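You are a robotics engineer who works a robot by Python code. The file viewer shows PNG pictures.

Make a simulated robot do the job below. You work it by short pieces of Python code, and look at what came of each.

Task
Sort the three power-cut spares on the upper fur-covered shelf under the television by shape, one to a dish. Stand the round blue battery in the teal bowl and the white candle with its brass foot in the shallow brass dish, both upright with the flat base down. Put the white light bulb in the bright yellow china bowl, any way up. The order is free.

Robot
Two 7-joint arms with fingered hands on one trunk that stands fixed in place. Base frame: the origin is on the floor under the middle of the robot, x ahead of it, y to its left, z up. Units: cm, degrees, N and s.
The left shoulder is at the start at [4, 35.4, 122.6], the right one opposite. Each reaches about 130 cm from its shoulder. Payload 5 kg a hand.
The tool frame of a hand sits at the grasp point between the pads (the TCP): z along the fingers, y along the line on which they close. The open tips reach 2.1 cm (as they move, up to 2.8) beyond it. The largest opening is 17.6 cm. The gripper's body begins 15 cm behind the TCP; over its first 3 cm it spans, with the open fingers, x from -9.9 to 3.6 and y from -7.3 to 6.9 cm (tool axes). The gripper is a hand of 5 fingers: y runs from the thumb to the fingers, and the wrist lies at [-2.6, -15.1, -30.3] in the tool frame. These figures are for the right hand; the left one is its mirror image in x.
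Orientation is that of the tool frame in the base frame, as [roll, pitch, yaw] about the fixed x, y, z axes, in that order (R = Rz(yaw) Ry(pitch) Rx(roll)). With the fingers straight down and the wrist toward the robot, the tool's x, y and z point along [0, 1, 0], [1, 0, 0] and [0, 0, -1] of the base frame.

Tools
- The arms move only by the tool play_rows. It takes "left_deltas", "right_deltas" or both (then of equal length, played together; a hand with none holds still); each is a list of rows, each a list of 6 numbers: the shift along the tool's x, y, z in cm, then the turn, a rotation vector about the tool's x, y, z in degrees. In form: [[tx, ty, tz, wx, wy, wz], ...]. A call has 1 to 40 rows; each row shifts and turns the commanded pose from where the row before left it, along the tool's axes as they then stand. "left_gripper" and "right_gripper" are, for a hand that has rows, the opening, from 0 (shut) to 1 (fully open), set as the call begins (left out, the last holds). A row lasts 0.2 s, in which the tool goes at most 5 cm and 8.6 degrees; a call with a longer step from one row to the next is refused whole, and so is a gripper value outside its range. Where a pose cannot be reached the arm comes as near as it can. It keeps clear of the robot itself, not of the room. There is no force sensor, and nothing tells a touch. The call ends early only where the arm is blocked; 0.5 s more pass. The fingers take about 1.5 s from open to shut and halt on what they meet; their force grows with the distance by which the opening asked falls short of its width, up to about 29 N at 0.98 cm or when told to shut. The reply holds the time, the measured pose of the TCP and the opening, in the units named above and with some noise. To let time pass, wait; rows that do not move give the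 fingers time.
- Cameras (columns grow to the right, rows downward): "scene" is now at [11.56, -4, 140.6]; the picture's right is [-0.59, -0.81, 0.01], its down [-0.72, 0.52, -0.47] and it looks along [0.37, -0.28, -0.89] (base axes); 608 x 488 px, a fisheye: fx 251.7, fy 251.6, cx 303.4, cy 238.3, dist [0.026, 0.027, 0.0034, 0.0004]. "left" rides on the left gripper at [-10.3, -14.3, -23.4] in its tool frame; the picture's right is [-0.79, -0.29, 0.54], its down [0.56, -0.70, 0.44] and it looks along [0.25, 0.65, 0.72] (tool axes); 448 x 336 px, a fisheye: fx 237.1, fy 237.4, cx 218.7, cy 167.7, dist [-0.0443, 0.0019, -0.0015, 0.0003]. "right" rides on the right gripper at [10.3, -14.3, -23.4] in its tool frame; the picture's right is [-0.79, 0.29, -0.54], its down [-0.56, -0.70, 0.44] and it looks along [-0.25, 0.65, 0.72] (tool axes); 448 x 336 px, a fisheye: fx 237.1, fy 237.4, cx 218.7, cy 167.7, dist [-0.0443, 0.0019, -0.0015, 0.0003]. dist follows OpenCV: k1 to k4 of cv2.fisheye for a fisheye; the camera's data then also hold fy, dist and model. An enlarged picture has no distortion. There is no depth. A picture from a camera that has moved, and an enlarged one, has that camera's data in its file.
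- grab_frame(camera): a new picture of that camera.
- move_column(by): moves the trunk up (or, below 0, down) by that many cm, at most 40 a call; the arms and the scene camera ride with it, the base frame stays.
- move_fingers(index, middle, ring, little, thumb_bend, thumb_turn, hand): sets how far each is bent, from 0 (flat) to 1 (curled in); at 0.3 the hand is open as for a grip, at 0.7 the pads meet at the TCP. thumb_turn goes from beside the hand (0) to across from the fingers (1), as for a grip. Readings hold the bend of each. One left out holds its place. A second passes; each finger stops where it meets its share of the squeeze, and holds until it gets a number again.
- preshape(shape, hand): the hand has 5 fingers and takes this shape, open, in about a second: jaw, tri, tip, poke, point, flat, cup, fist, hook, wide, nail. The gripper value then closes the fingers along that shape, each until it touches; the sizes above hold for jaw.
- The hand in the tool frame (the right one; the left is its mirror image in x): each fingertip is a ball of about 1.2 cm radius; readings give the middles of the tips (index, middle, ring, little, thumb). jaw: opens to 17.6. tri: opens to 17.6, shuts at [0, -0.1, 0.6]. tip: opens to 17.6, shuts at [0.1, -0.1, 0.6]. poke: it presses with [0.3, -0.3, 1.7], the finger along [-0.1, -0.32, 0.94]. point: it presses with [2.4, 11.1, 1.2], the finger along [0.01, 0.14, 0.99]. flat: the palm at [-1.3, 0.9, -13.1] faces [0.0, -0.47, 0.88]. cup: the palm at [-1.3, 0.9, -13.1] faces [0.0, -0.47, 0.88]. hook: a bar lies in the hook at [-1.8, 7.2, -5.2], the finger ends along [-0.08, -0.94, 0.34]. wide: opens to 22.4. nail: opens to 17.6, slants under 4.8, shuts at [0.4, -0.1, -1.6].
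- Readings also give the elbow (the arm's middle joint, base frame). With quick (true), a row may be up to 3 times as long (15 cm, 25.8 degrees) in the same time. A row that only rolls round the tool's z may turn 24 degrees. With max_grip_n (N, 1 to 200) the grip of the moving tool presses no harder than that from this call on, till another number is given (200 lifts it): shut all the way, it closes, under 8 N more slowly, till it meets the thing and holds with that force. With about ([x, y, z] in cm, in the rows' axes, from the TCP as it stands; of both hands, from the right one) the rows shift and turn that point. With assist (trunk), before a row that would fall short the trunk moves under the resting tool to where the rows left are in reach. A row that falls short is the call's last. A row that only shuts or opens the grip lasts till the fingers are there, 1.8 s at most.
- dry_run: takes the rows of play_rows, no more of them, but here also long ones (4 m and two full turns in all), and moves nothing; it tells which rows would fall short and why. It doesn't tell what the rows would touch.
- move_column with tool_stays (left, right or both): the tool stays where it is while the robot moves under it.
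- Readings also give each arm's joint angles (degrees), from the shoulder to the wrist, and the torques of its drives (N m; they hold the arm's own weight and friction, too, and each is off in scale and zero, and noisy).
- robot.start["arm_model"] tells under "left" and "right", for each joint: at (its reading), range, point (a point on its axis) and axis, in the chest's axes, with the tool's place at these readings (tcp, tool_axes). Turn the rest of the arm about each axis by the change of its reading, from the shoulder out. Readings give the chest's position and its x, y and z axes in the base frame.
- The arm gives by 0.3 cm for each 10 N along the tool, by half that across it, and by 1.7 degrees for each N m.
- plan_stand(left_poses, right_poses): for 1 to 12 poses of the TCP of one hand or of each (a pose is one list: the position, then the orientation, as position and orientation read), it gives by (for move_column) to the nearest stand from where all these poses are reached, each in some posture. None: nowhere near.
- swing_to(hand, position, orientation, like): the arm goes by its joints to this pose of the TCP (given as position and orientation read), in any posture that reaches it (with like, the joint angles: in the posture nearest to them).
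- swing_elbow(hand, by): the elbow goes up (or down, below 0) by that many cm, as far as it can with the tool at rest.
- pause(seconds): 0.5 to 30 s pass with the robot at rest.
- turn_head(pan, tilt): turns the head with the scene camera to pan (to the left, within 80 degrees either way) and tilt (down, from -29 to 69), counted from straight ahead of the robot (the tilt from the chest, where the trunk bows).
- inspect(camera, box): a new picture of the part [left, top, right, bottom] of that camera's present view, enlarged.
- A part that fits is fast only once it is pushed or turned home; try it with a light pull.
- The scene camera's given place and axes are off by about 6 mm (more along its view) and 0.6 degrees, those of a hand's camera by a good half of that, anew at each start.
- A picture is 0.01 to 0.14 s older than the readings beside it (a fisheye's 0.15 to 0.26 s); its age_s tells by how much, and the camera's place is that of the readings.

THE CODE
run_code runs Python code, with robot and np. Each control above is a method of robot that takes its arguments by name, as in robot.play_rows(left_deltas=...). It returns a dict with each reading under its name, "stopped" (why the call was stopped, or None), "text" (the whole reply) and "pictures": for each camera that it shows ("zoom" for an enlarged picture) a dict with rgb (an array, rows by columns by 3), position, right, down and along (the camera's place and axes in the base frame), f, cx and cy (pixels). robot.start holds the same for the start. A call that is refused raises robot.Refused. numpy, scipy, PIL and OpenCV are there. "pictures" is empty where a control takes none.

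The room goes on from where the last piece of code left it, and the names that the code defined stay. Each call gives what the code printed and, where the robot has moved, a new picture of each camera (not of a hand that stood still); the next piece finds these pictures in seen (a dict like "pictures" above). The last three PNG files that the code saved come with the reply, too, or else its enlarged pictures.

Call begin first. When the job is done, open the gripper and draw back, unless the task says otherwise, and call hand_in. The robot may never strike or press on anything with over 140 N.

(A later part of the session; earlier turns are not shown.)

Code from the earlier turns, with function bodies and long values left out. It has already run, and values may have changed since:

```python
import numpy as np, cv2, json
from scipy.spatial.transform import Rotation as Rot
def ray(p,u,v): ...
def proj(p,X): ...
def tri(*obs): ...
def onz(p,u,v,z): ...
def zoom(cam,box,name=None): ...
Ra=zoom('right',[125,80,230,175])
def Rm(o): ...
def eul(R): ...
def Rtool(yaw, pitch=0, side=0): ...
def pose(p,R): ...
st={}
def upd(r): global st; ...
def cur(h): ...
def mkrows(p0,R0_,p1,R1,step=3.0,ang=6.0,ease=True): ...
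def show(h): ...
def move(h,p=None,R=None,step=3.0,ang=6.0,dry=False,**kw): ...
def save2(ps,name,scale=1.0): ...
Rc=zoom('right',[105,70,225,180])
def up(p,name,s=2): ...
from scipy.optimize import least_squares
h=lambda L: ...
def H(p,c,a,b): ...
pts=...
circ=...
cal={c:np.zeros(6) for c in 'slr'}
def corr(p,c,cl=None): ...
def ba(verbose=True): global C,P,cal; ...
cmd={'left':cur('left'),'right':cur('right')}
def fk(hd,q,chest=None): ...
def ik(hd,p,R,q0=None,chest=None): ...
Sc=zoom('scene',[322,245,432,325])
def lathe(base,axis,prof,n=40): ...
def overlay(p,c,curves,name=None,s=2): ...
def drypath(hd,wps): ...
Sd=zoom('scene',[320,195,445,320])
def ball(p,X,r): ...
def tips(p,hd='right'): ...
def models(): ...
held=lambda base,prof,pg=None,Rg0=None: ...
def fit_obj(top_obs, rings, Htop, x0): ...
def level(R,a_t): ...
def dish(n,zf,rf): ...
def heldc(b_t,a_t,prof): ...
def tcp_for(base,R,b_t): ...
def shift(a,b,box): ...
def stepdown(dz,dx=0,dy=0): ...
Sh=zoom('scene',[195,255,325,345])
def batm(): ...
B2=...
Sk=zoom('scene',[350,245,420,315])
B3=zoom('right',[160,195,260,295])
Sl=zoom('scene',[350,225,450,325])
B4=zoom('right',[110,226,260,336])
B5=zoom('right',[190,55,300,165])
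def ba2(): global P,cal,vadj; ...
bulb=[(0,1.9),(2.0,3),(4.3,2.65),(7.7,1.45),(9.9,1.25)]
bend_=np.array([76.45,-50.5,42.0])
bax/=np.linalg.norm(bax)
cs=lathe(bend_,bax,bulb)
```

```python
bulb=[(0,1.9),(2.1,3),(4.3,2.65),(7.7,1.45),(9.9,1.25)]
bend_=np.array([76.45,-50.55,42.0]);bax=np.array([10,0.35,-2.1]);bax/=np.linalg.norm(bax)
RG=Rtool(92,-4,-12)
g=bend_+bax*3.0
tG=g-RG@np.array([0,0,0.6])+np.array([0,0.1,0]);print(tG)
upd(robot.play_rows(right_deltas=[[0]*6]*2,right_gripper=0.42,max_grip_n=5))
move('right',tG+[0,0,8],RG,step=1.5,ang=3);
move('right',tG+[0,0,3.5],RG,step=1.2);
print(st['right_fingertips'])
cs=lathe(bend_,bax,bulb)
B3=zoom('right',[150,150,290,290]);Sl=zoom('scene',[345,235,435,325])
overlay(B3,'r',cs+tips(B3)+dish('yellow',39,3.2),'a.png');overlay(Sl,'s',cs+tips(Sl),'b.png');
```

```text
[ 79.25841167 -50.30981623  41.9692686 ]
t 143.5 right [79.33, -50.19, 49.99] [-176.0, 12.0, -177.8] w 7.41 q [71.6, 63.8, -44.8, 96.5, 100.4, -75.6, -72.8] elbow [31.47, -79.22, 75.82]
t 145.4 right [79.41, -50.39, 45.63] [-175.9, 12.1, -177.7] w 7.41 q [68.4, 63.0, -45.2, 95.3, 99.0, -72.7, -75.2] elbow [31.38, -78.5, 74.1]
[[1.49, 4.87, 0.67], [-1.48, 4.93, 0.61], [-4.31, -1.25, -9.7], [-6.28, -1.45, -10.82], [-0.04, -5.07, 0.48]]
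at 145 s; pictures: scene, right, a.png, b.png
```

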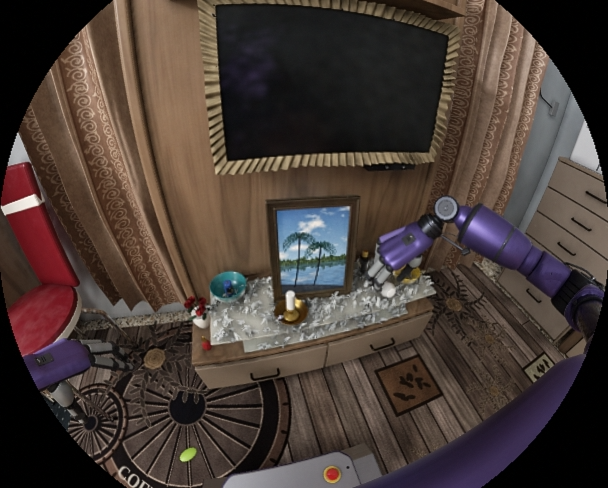

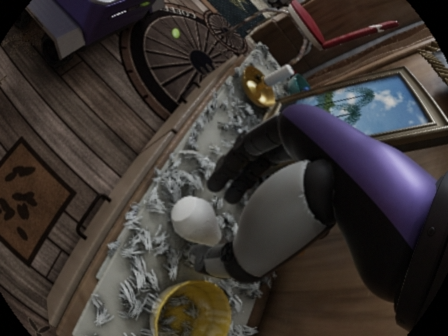

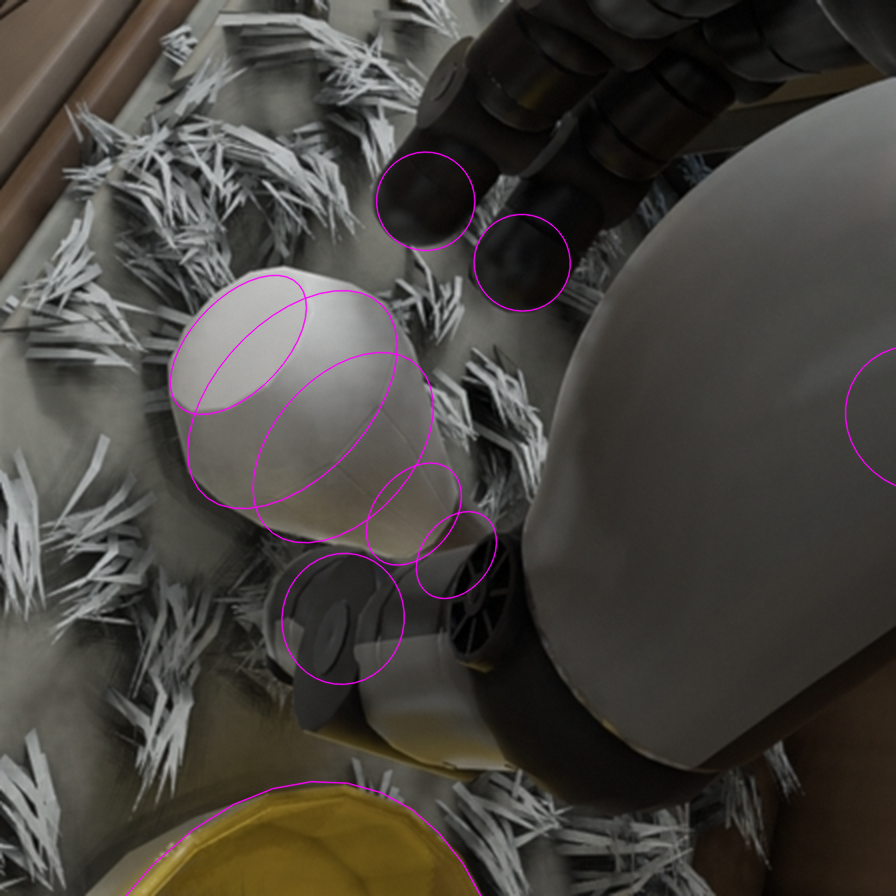

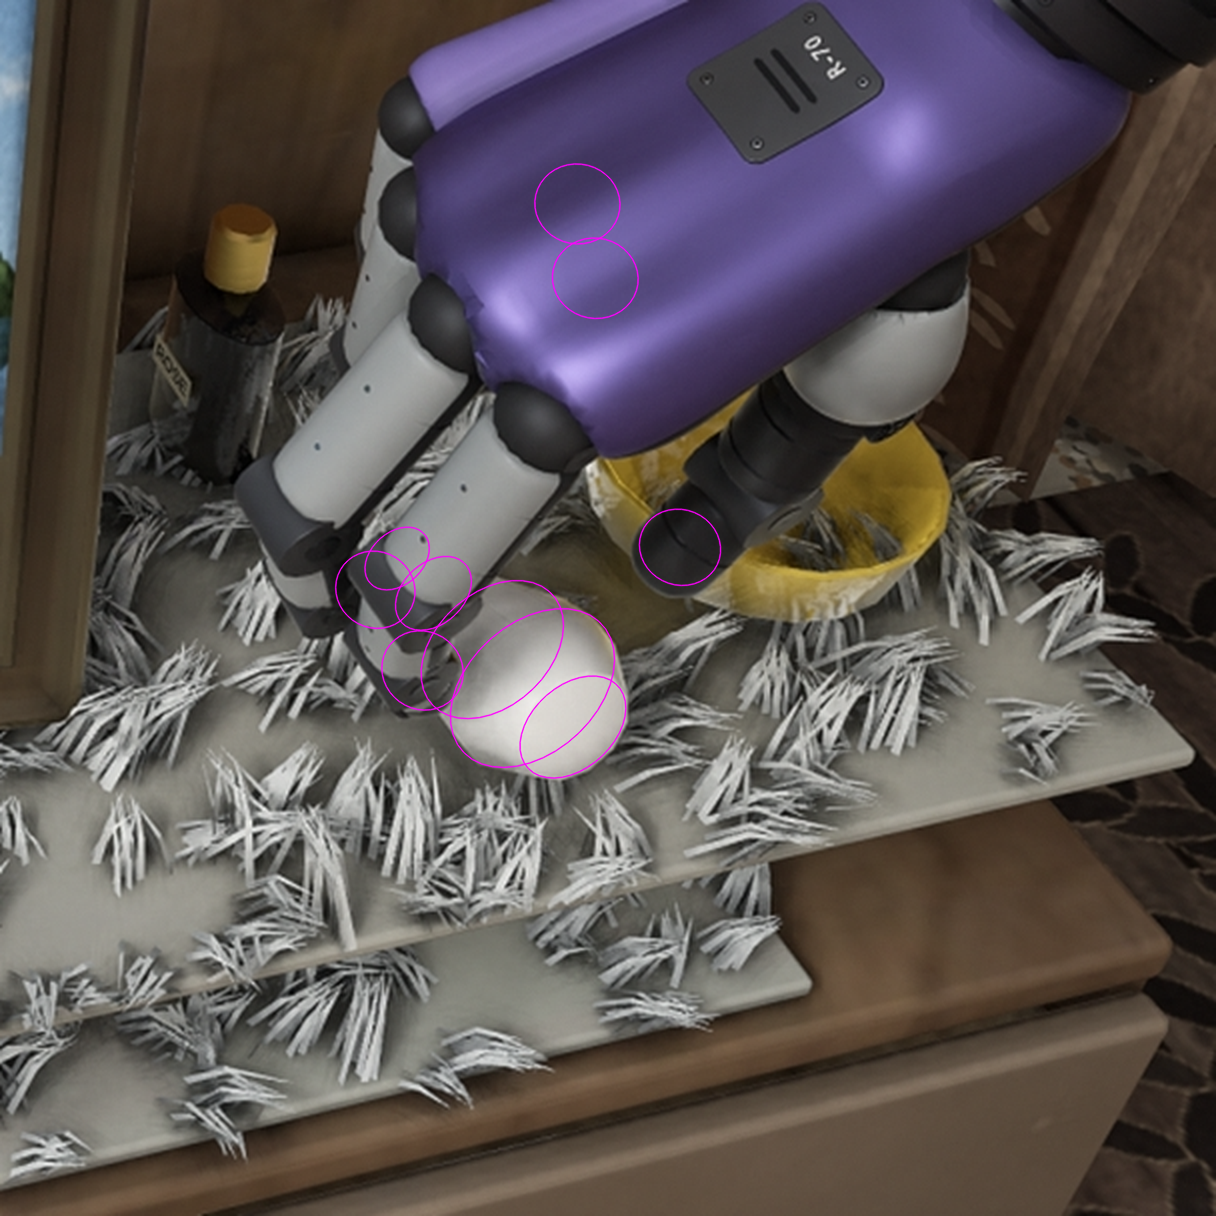

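```python
move('right',tG+[0,0,-0.1],RG,step=0.8);
B3a=zoom('right',[150,150,290,290]);overlay(B3a,'r',cs+tips(B3a)+dish('yellow',39,3.2),'c.png')
r=upd(robot.play_rows(right_deltas=[[0]*6]*10,right_gripper=0.0,max_grip_n=6));print(r['right_fingertips'],r['right_grip_width'])
B3=zoom('right',[150,150,290,290]);Sl=zoom('scene',[345,235,435,325])
overlay(B3,'r',cs+tips(B3)+dish('yellow',39,3.2),'a.png');overlay(Sl,'s',cs+tips(Sl),'b.png');
```

```text
t 147.2 right [79.31, -50.48, 41.85] [-176.0, 12.1, -177.7] w 7.41 q [65.8, 62.2, -45.5, 93.9, 98.0, -70.5, -77.2] elbow [31.07, -78.39, 72.95]
[[1.53, 3.71, 0.8], [-1.51, 3.42, 0.7], [-4.46, -0.79, -11.38], [-6.55, -1.04, -12.26], [0.03, -4.02, 0.68]] 4.78
at 150 s; pictures: scene, right, c.png, a.png, b.png
```

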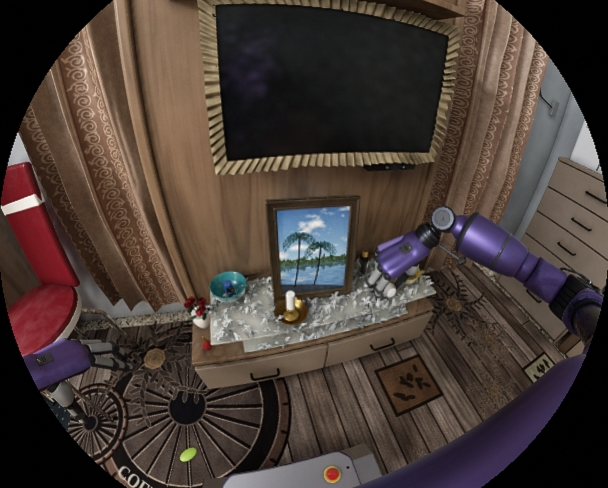

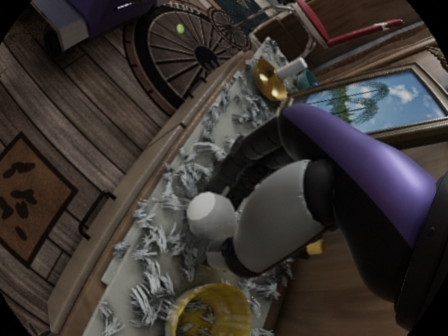

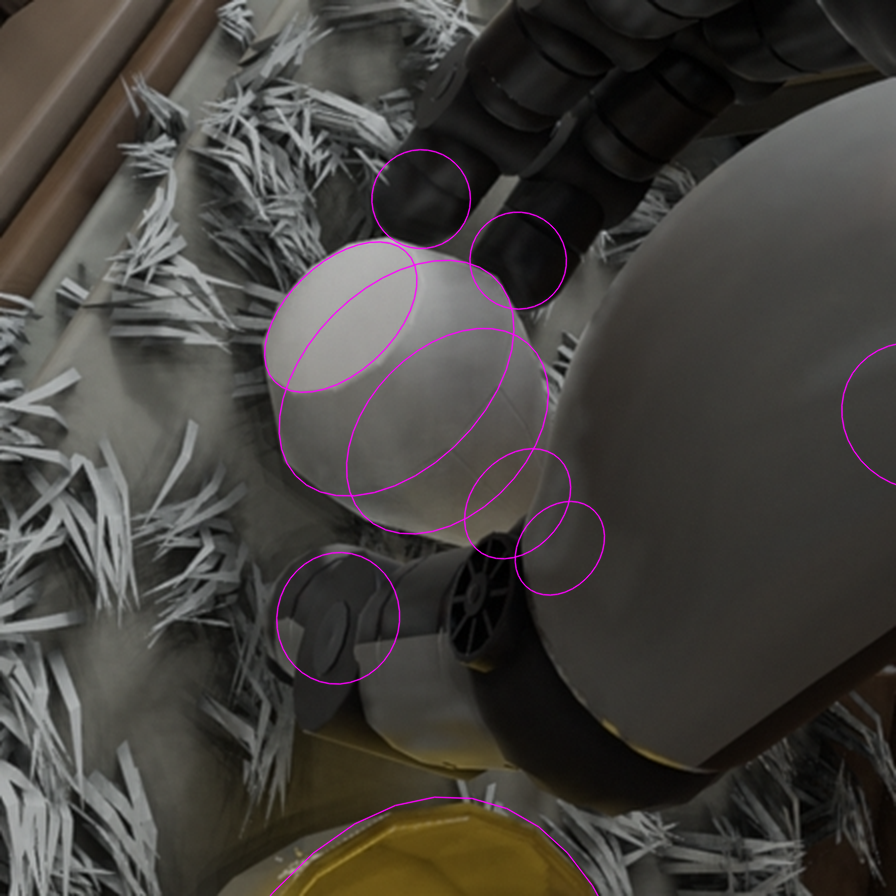

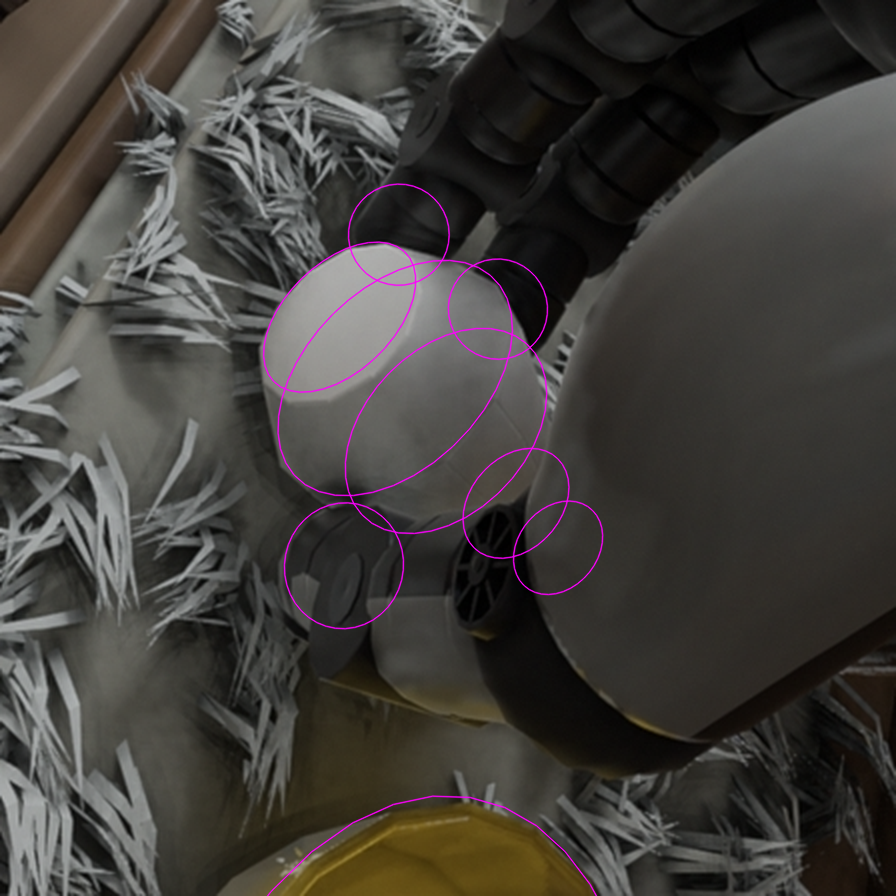

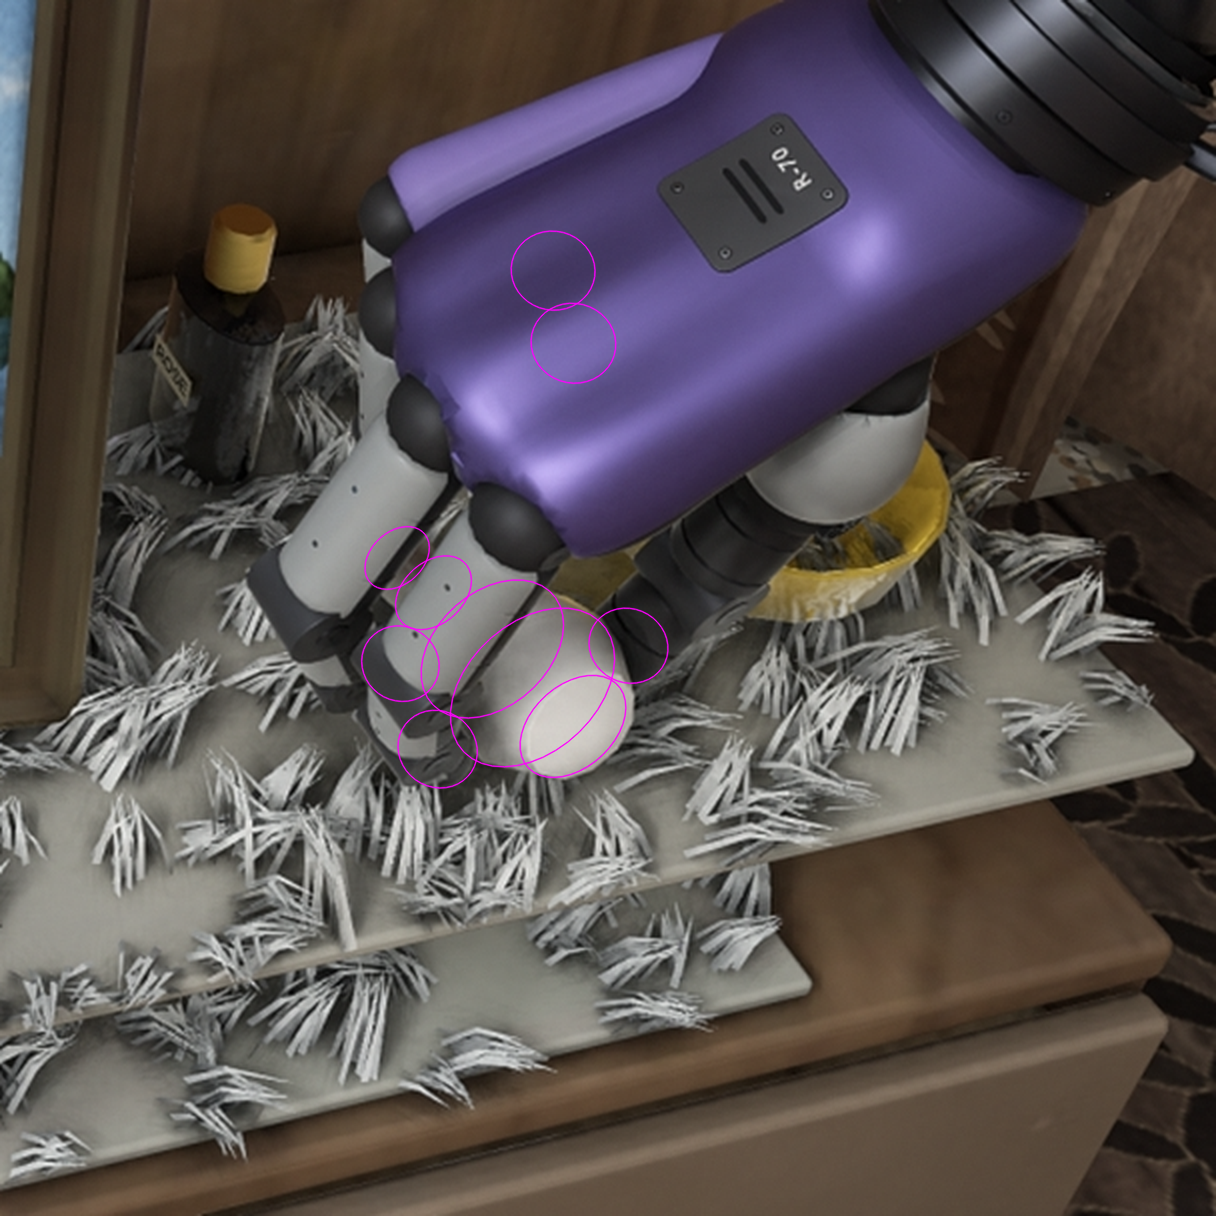

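```python
upd(robot.play_rows(right_deltas=[[0]*6]*3,right_gripper=0.0,max_grip_n=9))
pg,Rg_=cmd['right'];ub_t=Rg_.T@(bend_+[0,-0.12,0]-pg);ua_t=Rg_.T@bax
B3=zoom('right',[150,150,290,290])
move('right',tG+[0,0,1.5],RG,step=0.5);
upd(robot.pause(seconds=0.7))
B4=zoom('right',[150,150,290,290]);print(shift(B3['rgb'],B4['rgb'],(150,130,240,215)),st['right_fingertips'])
overlay(B4,'r',heldc(ub_t,ua_t,bulb),'a.png');
```

```text
t 152.8 right [79.13, -50.22, 43.59] [-175.7, 12.1, -177.7] w 4.76 q [67.4, 63.0, -46.1, 94.9, 98.7, -71.0, -76.2] elbow [30.91, -78.53, 73.88]
(0.1, -0.0, 0.99) [[1.53, 3.71, 0.8], [-1.51, 3.3, 0.7], [-4.35, -0.81, -11.47], [-6.55, -1.04, -12.26], [-0.04, -4.07, 0.49]]
at 153 s; pictures: scene, right, a.png
```

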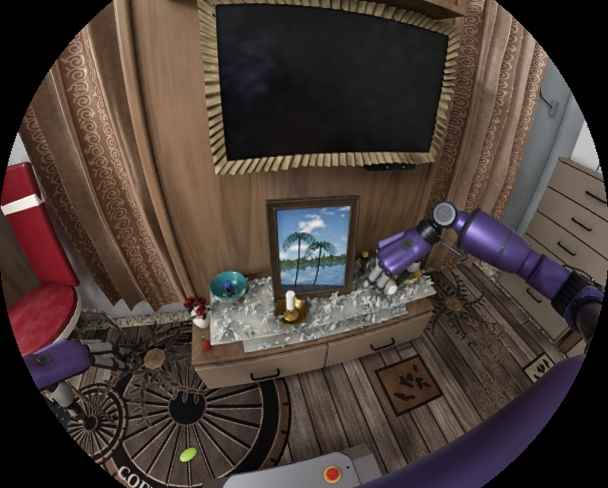

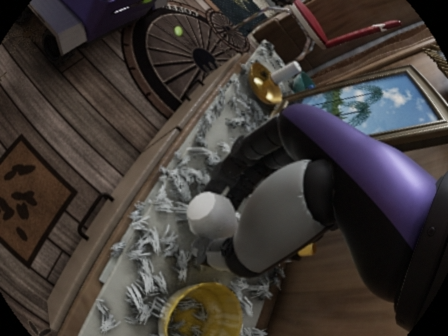

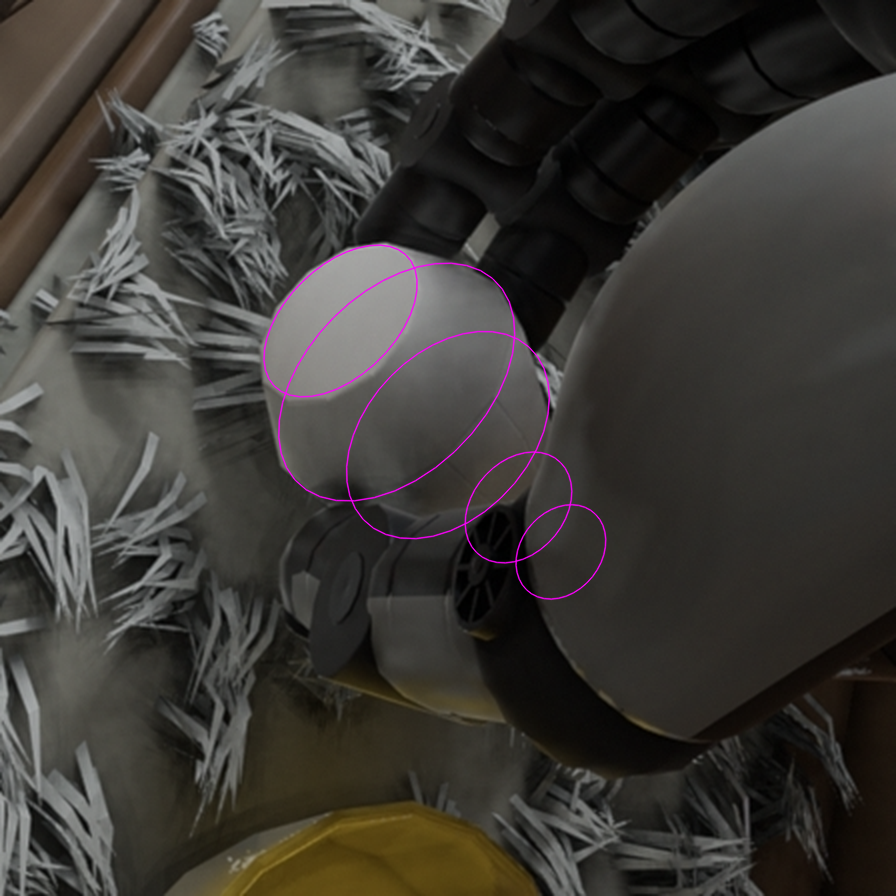

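```python
def hand_spheres(w):
    yt=w/2+1.25
    S=[((1.5,yt,.65),1.35,'itip'),((-1.5,yt,.65),1.35,'mtip'),((0,-yt-.1,.5),1.45,'ttip'),
       ((1.6,yt+1.9,-1.4),1.6,'idip'),((-1.5,yt+1.9,-1.4),1.6,'mdip'),((0.2,-yt-1.9,-1.4),1.7,'tdip'),
       ((1.9,min(yt+3.8,8),-4.6),1.7,'ipip'),((-1.4,min(yt+3.8,8),-4.6),1.7,'mpip'),((0.5,-min(yt+4,7.5),-5.5),2.0,'tpip'),
       ((2.3,5.5,-11),2,'imcp'),((-4.8,5.5,-11.5),2,'rmcp'),((-8.3,5.3,-12),1.9,'lmcp'),((-4.7,3.8,-4.3),1.7,'rpip'),((-8,4,-5.5),1.8,'lpip'),((-4.5,0.3,-6),1.6,'rdip'),((-7,0.3,-7),1.6,'ldip'),
       ((1.2,-6.5,-11),2.9,'tb'),((1,-5,-17),2.9,'tb2'),((1.5,1,-16),2.7,'p1'),((-7.5,1,-16),2.7,'p2'),((10.8,-15.2,-24.3),2.8,'cam'),((-2.6,-15.1,-30.3),8,'wrist')]
    return S
fo=np.array([85.4,-7.9,38.6]);fu=np.array([82.5,-38.0,38.6])-fo;fW=np.linalg.norm(fu);fu/=fW
fn=np.cross([0,0,1],fu);fn/=np.linalg.norm(fn);fv=np.cos(np.radians(10.5))*np.array([0,0,1])+np.sin(np.radians(10.5))*fn;fn=np.cross(fv,fu)
def dists(X):
    d=X-fo;c=np.array([d@fu,d@fv,d@fn]);D={}
    D['frame']=np.linalg.norm(c-np.clip(c,[0,0,0],[fW,39.3,2.5]))
    def cyl(cx,cy,r,zt): return np.hypot(max(0,np.hypot(X[0]-cx,X[1]-cy)-r),max(0,X[2]-zt))
    D['bottle']=min(cyl(94.2,-46.9,3.0,46.3),cyl(94.2,-46.9,1.2,49.3))
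    rr=np.hypot(X[0]-85,X[1]+63)
    D['bowl']=np.hypot(max(0,abs(rr-5.8)-0.2),max(0,X[2]-43.2))
    D['wall']=104-X[0];D['shelf']=np.hypot(max(0,72.8-X[0]),X[2]-38.6)
    return D
def clear(p,R,w,n=4):
    out=[]
    for c,r,nm in hand_spheres(w):
        for k,v in dists(np.array(p)+R@np.array(c)).items(): out.append((round(float(v-r),1),nm,k))
    return sorted(out)[:n]
print('now',clear(tG,RG,5.4))
for yaw in (92,70,45,20,0,-30): print(yaw,clear((76.5,-50.5,48),Rtool(yaw,-4,-12),5.4,2))
for yaw,p in [(-30,(78.5,-45.5)),(-20,(78.5,-45.5)),(-15,(78.5,-45)),(-30,(78,-46))]:
    Rp=Rtool(yaw,-4,-12);p=np.array([*p,tG[2]]);e=p+Rp@ub_t;a=Rp@ua_t
    R2=Rtool(yaw,2,14);p2=e+a*7.1-R2@np.array([0,0,0.6])+[0,0,0.15]
    print(yaw,'put',clear(p,Rp,7.4),'screw end',(e+a*9.9).round(1));print('   regrasp',p2.round(1),clear(p2,R2,6.4,5))
```

```text
now [(0.8, 'itip', 'shelf'), (1.4, 'mtip', 'shelf'), (1.6, 'tdip', 'bowl'), (1.7, 'ttip', 'shelf')]
92 [(5.5, 'lmcp', 'frame'), (6.0, 'ttip', 'bowl')]
70 [(5.4, 'mpip', 'frame'), (6.8, 'itip', 'shelf')]
45 [(4.8, 'ipip', 'frame'), (5.7, 'mpip', 'frame')]
20 [(5.5, 'ipip', 'frame'), (5.8, 'imcp', 'frame')]
0 [(5.8, 'mtip', 'bowl'), (6.4, 'imcp', 'frame')]
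-30 [(5.1, 'mtip', 'bowl'), (5.3, 'mdip', 'bowl')]
-30 put [(0.7, 'itip', 'shelf'), (1.4, 'mtip', 'shelf'), (1.8, 'ttip', 'shelf'), (2.3, 'idip', 'shelf')] screw end [ 74.8 -51.3  40.1]
   regrasp [ 76.1 -49.1  41.4] [(0.6, 'mtip', 'shelf'), (0.7, 'ttip', 'shelf'), (1.3, 'itip', 'shelf'), (1.9, 'mpip', 'bowl'), (2.4, 'mdip', 'shelf')]
-20 put [(0.7, 'itip', 'shelf'), (1.4, 'mtip', 'shelf'), (1.8, 'ttip', 'shelf'), (2.3, 'idip', 'shelf')] screw end [ 75.9 -51.9  40.1]
   regrasp [ 76.8 -49.4  41.4] [(0.6, 'mtip', 'shelf'), (0.7, 'ttip', 'shelf'), (1.3, 'itip', 'shelf'), (1.3, 'lpip', 'bowl'), (2.0, 'mpip', 'bowl')]
-15 put [(0.7, 'itip', 'shelf'), (1.4, 'mtip', 'shelf'), (1.8, 'ttip', 'shelf'), (2.0, 'imcp', 'frame')] screw end [ 76.5 -51.6  40.1]
   regrasp [ 77.1 -49.1  41.4] [(0.6, 'mtip', 'shelf'), (0.7, 'lpip', 'bowl'), (0.7, 'ttip', 'shelf'), (1.3, 'itip', 'shelf'), (2.1, 'rpip', 'bowl')]
-30 put [(0.7, 'itip', 'shelf'), (1.4, 'mtip', 'shelf'), (1.8, 'ttip', 'shelf'), (2.3, 'idip', 'shelf')] screw end [ 74.3 -51.8  40.1]
   regrasp [ 75.6 -49.6  41.4] [(0.6, 'mtip', 'shelf'), (0.9, 'ttip', 'shelf'), (1.3, 'itip', 'shelf'), (1.7, 'mpip', 'bowl'), (2.4, 'mdip', 'bowl')]
at 153 s; pictures: none, as the robot has not moved
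```

```python
Rp=Rtool(-26,-4,-12);pp=np.array([78.8,-45.0,tG[2]-0.1]);print(clear(pp,Rp,7.4,6))
drypath('right',[((77,-50.5,48),RG),((77,-50.5,48),Rtool(30,-4,-12)),((77,-50.5,48),Rp),(pp+[0,0,3],Rp),(pp,Rp)])
move('right',(77,-50.5,48),RG,step=1.3);
move('right',(77,-50.5,48),Rtool(30,-4,-12),ang=5);
move('right',(77,-49,48),Rp,ang=5);
move('right',pp+[0,0,1.2],Rp,step=1.2);
B4=zoom('right',[150,150,290,290]);print(shift(B3['rgb'],B4['rgb'],(150,130,240,215)),st['right_fingertips'])
Sl=zoom('scene',[335,235,425,325])
overlay(B4,'r',heldc(ub_t,ua_t,bulb),'a.png');overlay(Sl,'s',heldc(ub_t,ua_t,bulb),'b.png');
```

```text
[(0.6, 'itip', 'shelf'), (1.3, 'mtip', 'shelf'), (1.7, 'ttip', 'shelf'), (1.8, 'p1', 'frame'), (2.1, 'ipip', 'bottle'), (2.2, 'idip', 'shelf')]
every row is in reach
right fingertips at the last pose, as now bent (base frame): [[82.7, -45.5, 40.7], [81.0, -48.0, 41.3], [77.9, -46.8, 54.1], [77.0, -48.4, 55.3], [75.1, -43.3, 41.7]]
t 155.2 right [76.89, -50.44, 47.95] [-175.8, 12.2, -177.8] w 4.75 q [67.7, 66.4, -44.0, 99.7, 100.6, -72.5, -73.3] elbow [28.96, -80.08, 75.98]
t 158.9 right [76.94, -50.59, 48.12] [-176.2, 12.2, 120.0] w 4.73 q [63.0, 70.7, -45.2, 119.3, 56.5, -63.5, 12.2] elbow [25.63, -81.69, 77.15]
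t 162.2 right [76.91, -49.17, 48.22] [-176.6, 11.9, 63.8] w 4.73 q [67.6, 52.9, -47.3, 119.0, 31.7, -105.9, 65.7] elbow [36.39, -73.7, 68.62]
t 164.5 right [78.92, -45.16, 43.13] [-176.5, 12.2, 63.9] w 4.77 q [67.1, 47.6, -51.4, 114.7, 26.9, -104.3, 67.4] elbow [38.17, -70.38, 65.92]
(24.0, 30.0, 0.84) [[1.53, 3.71, 0.8], [-1.67, 3.47, 0.77], [-4.35, -0.81, -11.47], [-6.55, -1.04, -12.26], [0.01, -4.14, 0.47]]
at 164 s; pictures: scene, right, a.png, b.png
```

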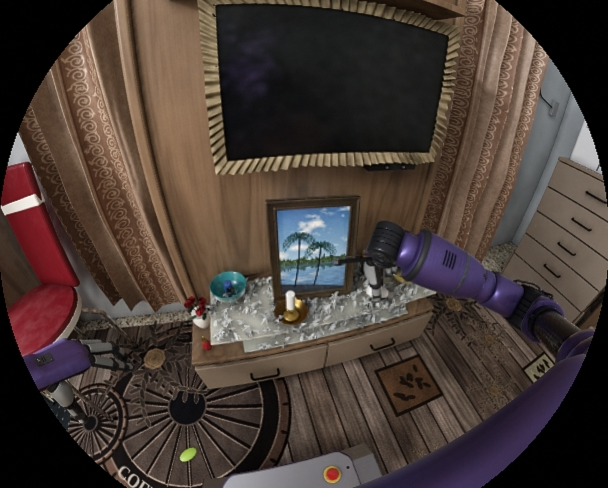

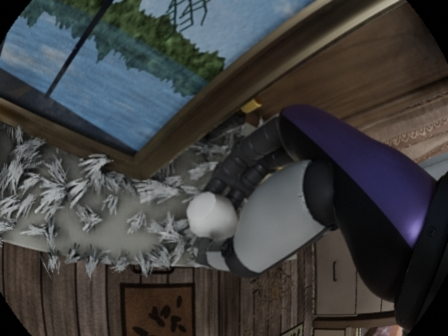

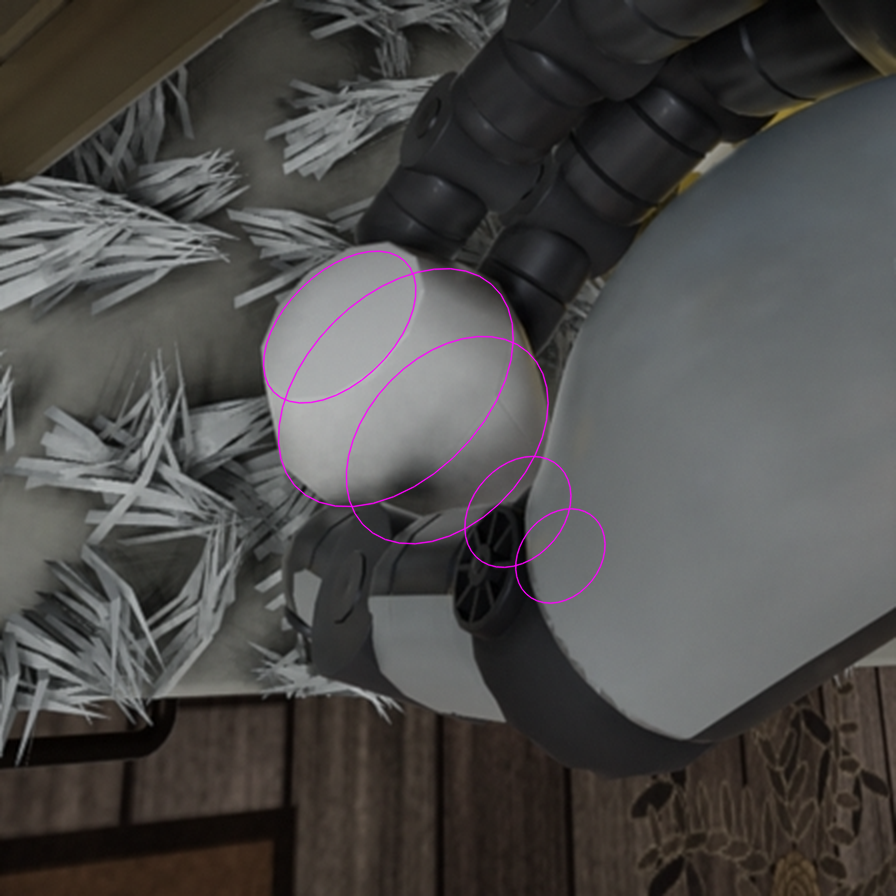

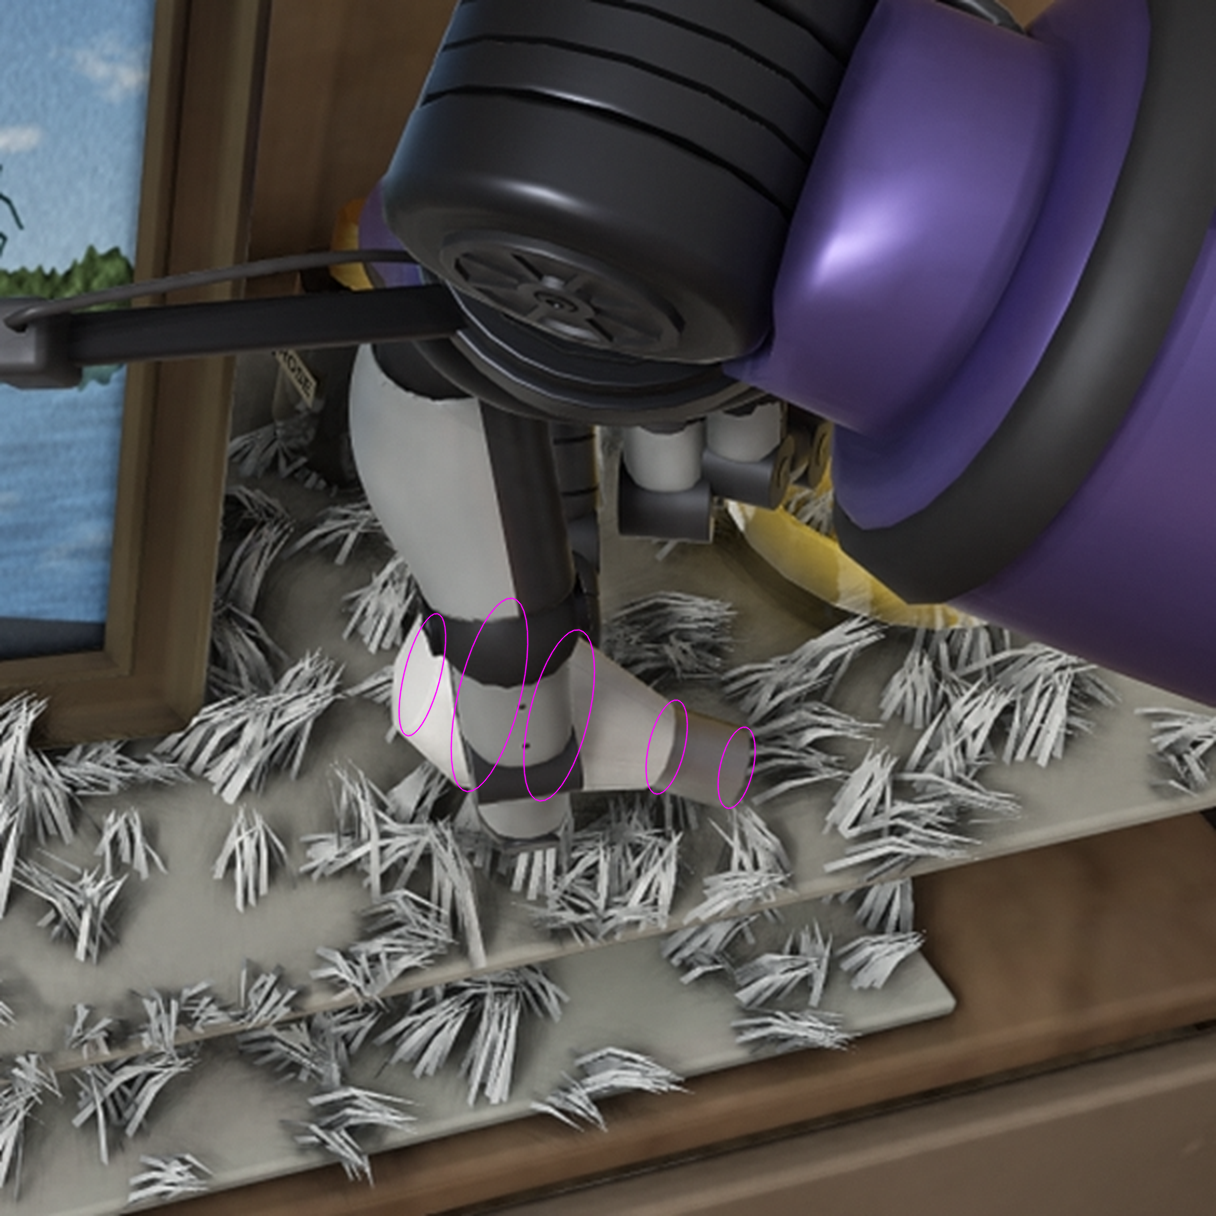

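```python
t0=np.array(st['right_joint torques'])
for dz in (0.5,0.35,0.2,0.15,0.12):
    stepdown(dz);a=zoom('right',[150,150,290,290]);dt=np.array(st['right_joint torques'])-t0
    print(cmd['right'][0].round(2),st['right_position'],shift(B4['rgb'],a['rgb'],(165,135,240,205)),dt.round(1))
    if abs(dt[5])>0.35: break
upd(robot.play_rows(right_deltas=[[0]*6]*3,right_gripper=0.0,max_grip_n=3))
r=upd(robot.play_rows(right_deltas=[[0]*6]*8,right_gripper=0.35));print(r['right_fingertips'],r['right_grip_width'])
r=upd(robot.play_rows(right_deltas=[[0]*6]*8,right_gripper=0.43));print(r['right_fingertips'],r['right_grip_width'])
B5=zoom('right',[150,150,290,290]);Sl=zoom('scene',[335,235,425,325])
cs=heldc(ub_t,ua_t,bulb)
overlay(B5,'r',cs,'a.png');overlay(Sl,'s',cs,'b.png');
```

```text
[ 78.8  -45.    42.57] [78.83, -45.13, 42.49] (-0.0, 0.3, 1.0) [-0.8 -1.1 -0.3  2.5 -0.1 -0.1  0.1]
[ 78.8  -45.    42.22] [78.77, -45.08, 42.14] (-0.1, 0.4, 1.0) [ 0.1 -1.4  0.7  0.7 -0.2  0.2  0.1]
[ 78.8  -45.    42.02] [78.53, -45.14, 41.95] (-0.0, 0.1, 1.0) [-0.7 -0.8  0.7  1.  -0.1  0.1  0. ]
[ 78.8  -45.    41.87] [78.63, -45.18, 42.03] (-0.0, 0.0, 1.0) [-1.1 -1.1  1.3  0.7  0.2  0.1 -0.1]
[ 78.8  -45.    41.75] [78.72, -45.2, 42.01] (-0.1, 0.2, 1.0) [-0.3 -1.1 -1.5  0.5  0.1 -0.   0. ]
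[[1.64, 4.29, 0.78], [-1.59, 4.3, 0.72], [-4.29, -1.35, -9.72], [-6.26, -1.45, -10.81], [-0.01, -4.51, 0.57]] 6.02
[[1.52, 5.02, 0.62], [-1.54, 4.96, 0.76], [-4.29, -1.35, -9.72], [-6.26, -1.45, -10.81], [0.01, -5.25, 0.59]] 7.24
at 173 s; pictures: scene, right, a.png, b.png
```

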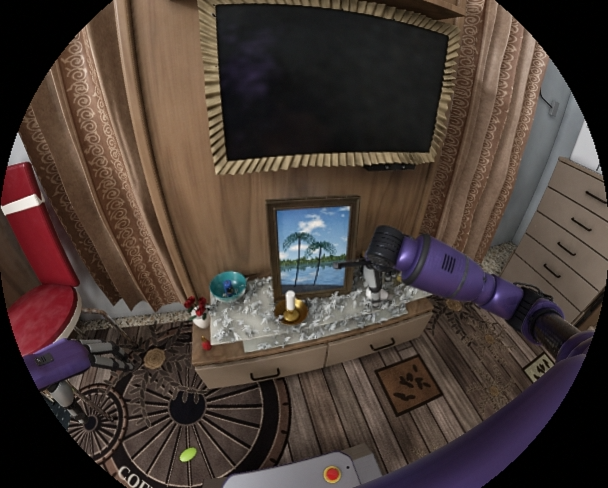

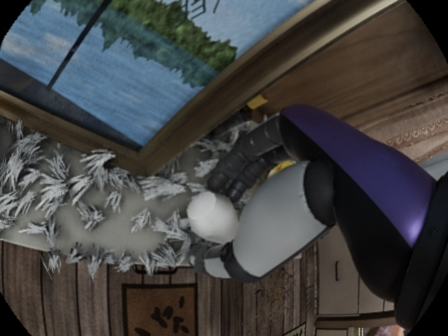

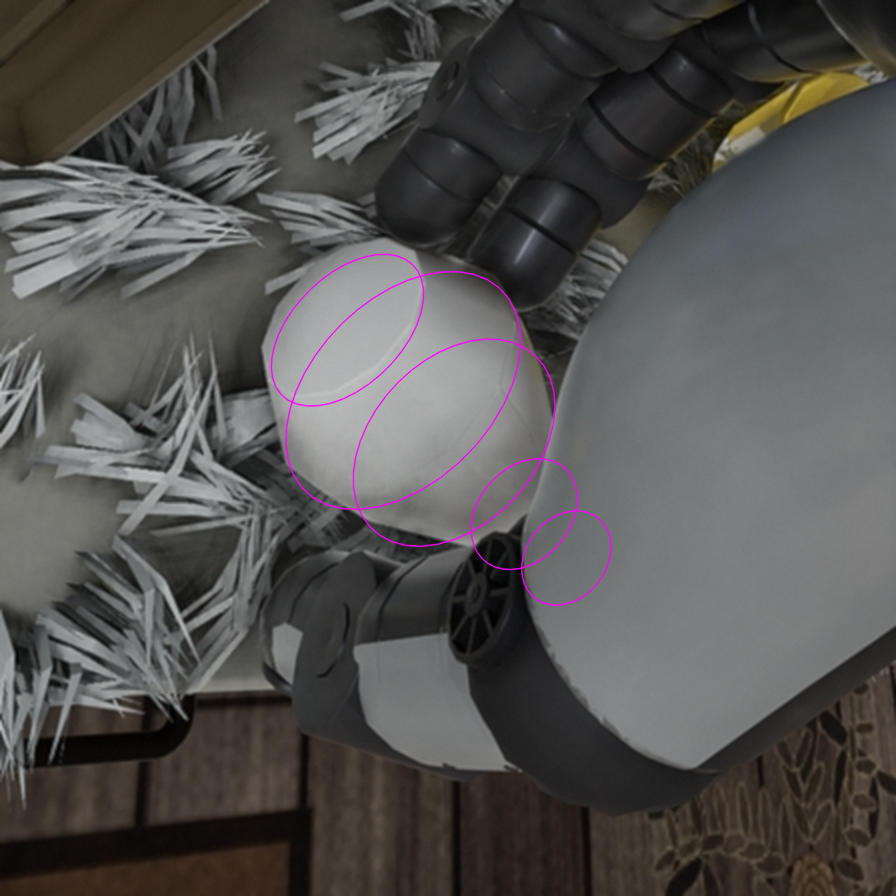

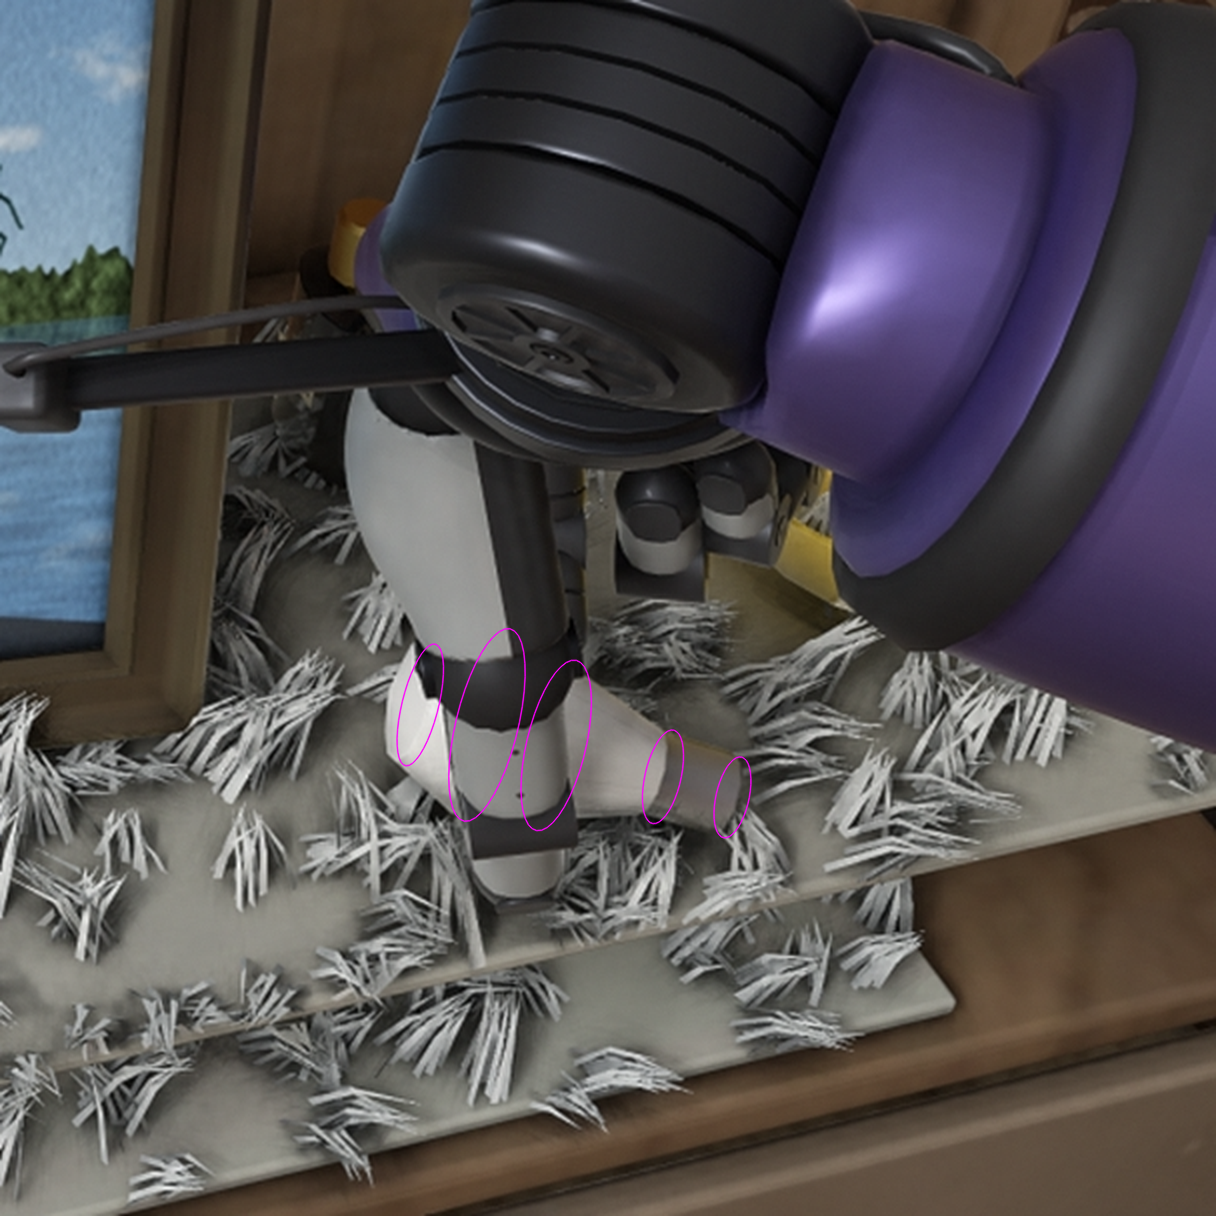

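```python
e2=np.array([78.75,-45.0,41.87])+Rp@ub_t;a2=Rp@ua_t;print(e2,a2)
move('right',pp+[0,0,6.5],Rp,step=1.0);
R2=Rtool(-26,2,14);p2=e2+a2*7.1-R2@np.array([0,0,0.6])+[0,0,0.1];print(p2,clear(p2,R2,6.2,6))
move('right',p2+[0,0,6.5],R2,step=1.5,ang=4,right_gripper=0.35);
cs=lathe(e2,a2,bulb)
B5=zoom('right',[130,150,270,290]);Sl=zoom('scene',[340,250,420,330])
overlay(B5,'r',cs+tips(B5),'a.png');overlay(Sl,'s',cs+tips(Sl),'b.png');
```

```text
[ 79.75044602 -42.35122363  42.0007314 ] [-0.42895493 -0.87966461 -0.20539678]
t 175.5 right [78.84, -44.98, 48.54] [-176.6, 12.1, 64.0] w 7.24 q [70.5, 47.5, -49.3, 116.6, 30.0, -108.8, 66.0] elbow [39.86, -70.76, 67.38]
[ 76.62245335 -48.71804632  41.22423707] [(0.4, 'mtip', 'shelf'), (0.5, 'ttip', 'shelf'), (1.2, 'itip', 'shelf'), (2.1, 'mpip', 'bowl'), (2.2, 'mdip', 'shelf'), (2.5, 'lpip', 'bowl')]
t 177.9 right [76.56, -48.71, 47.94] [177.5, -14.1, 64.4] w 6.11 q [47.0, 69.6, -33.8, 127.4, 34.6, -71.5, 81.7] elbow [22.39, -81.75, 73.32]
at 178 s; pictures: scene, right, a.png, b.png
```

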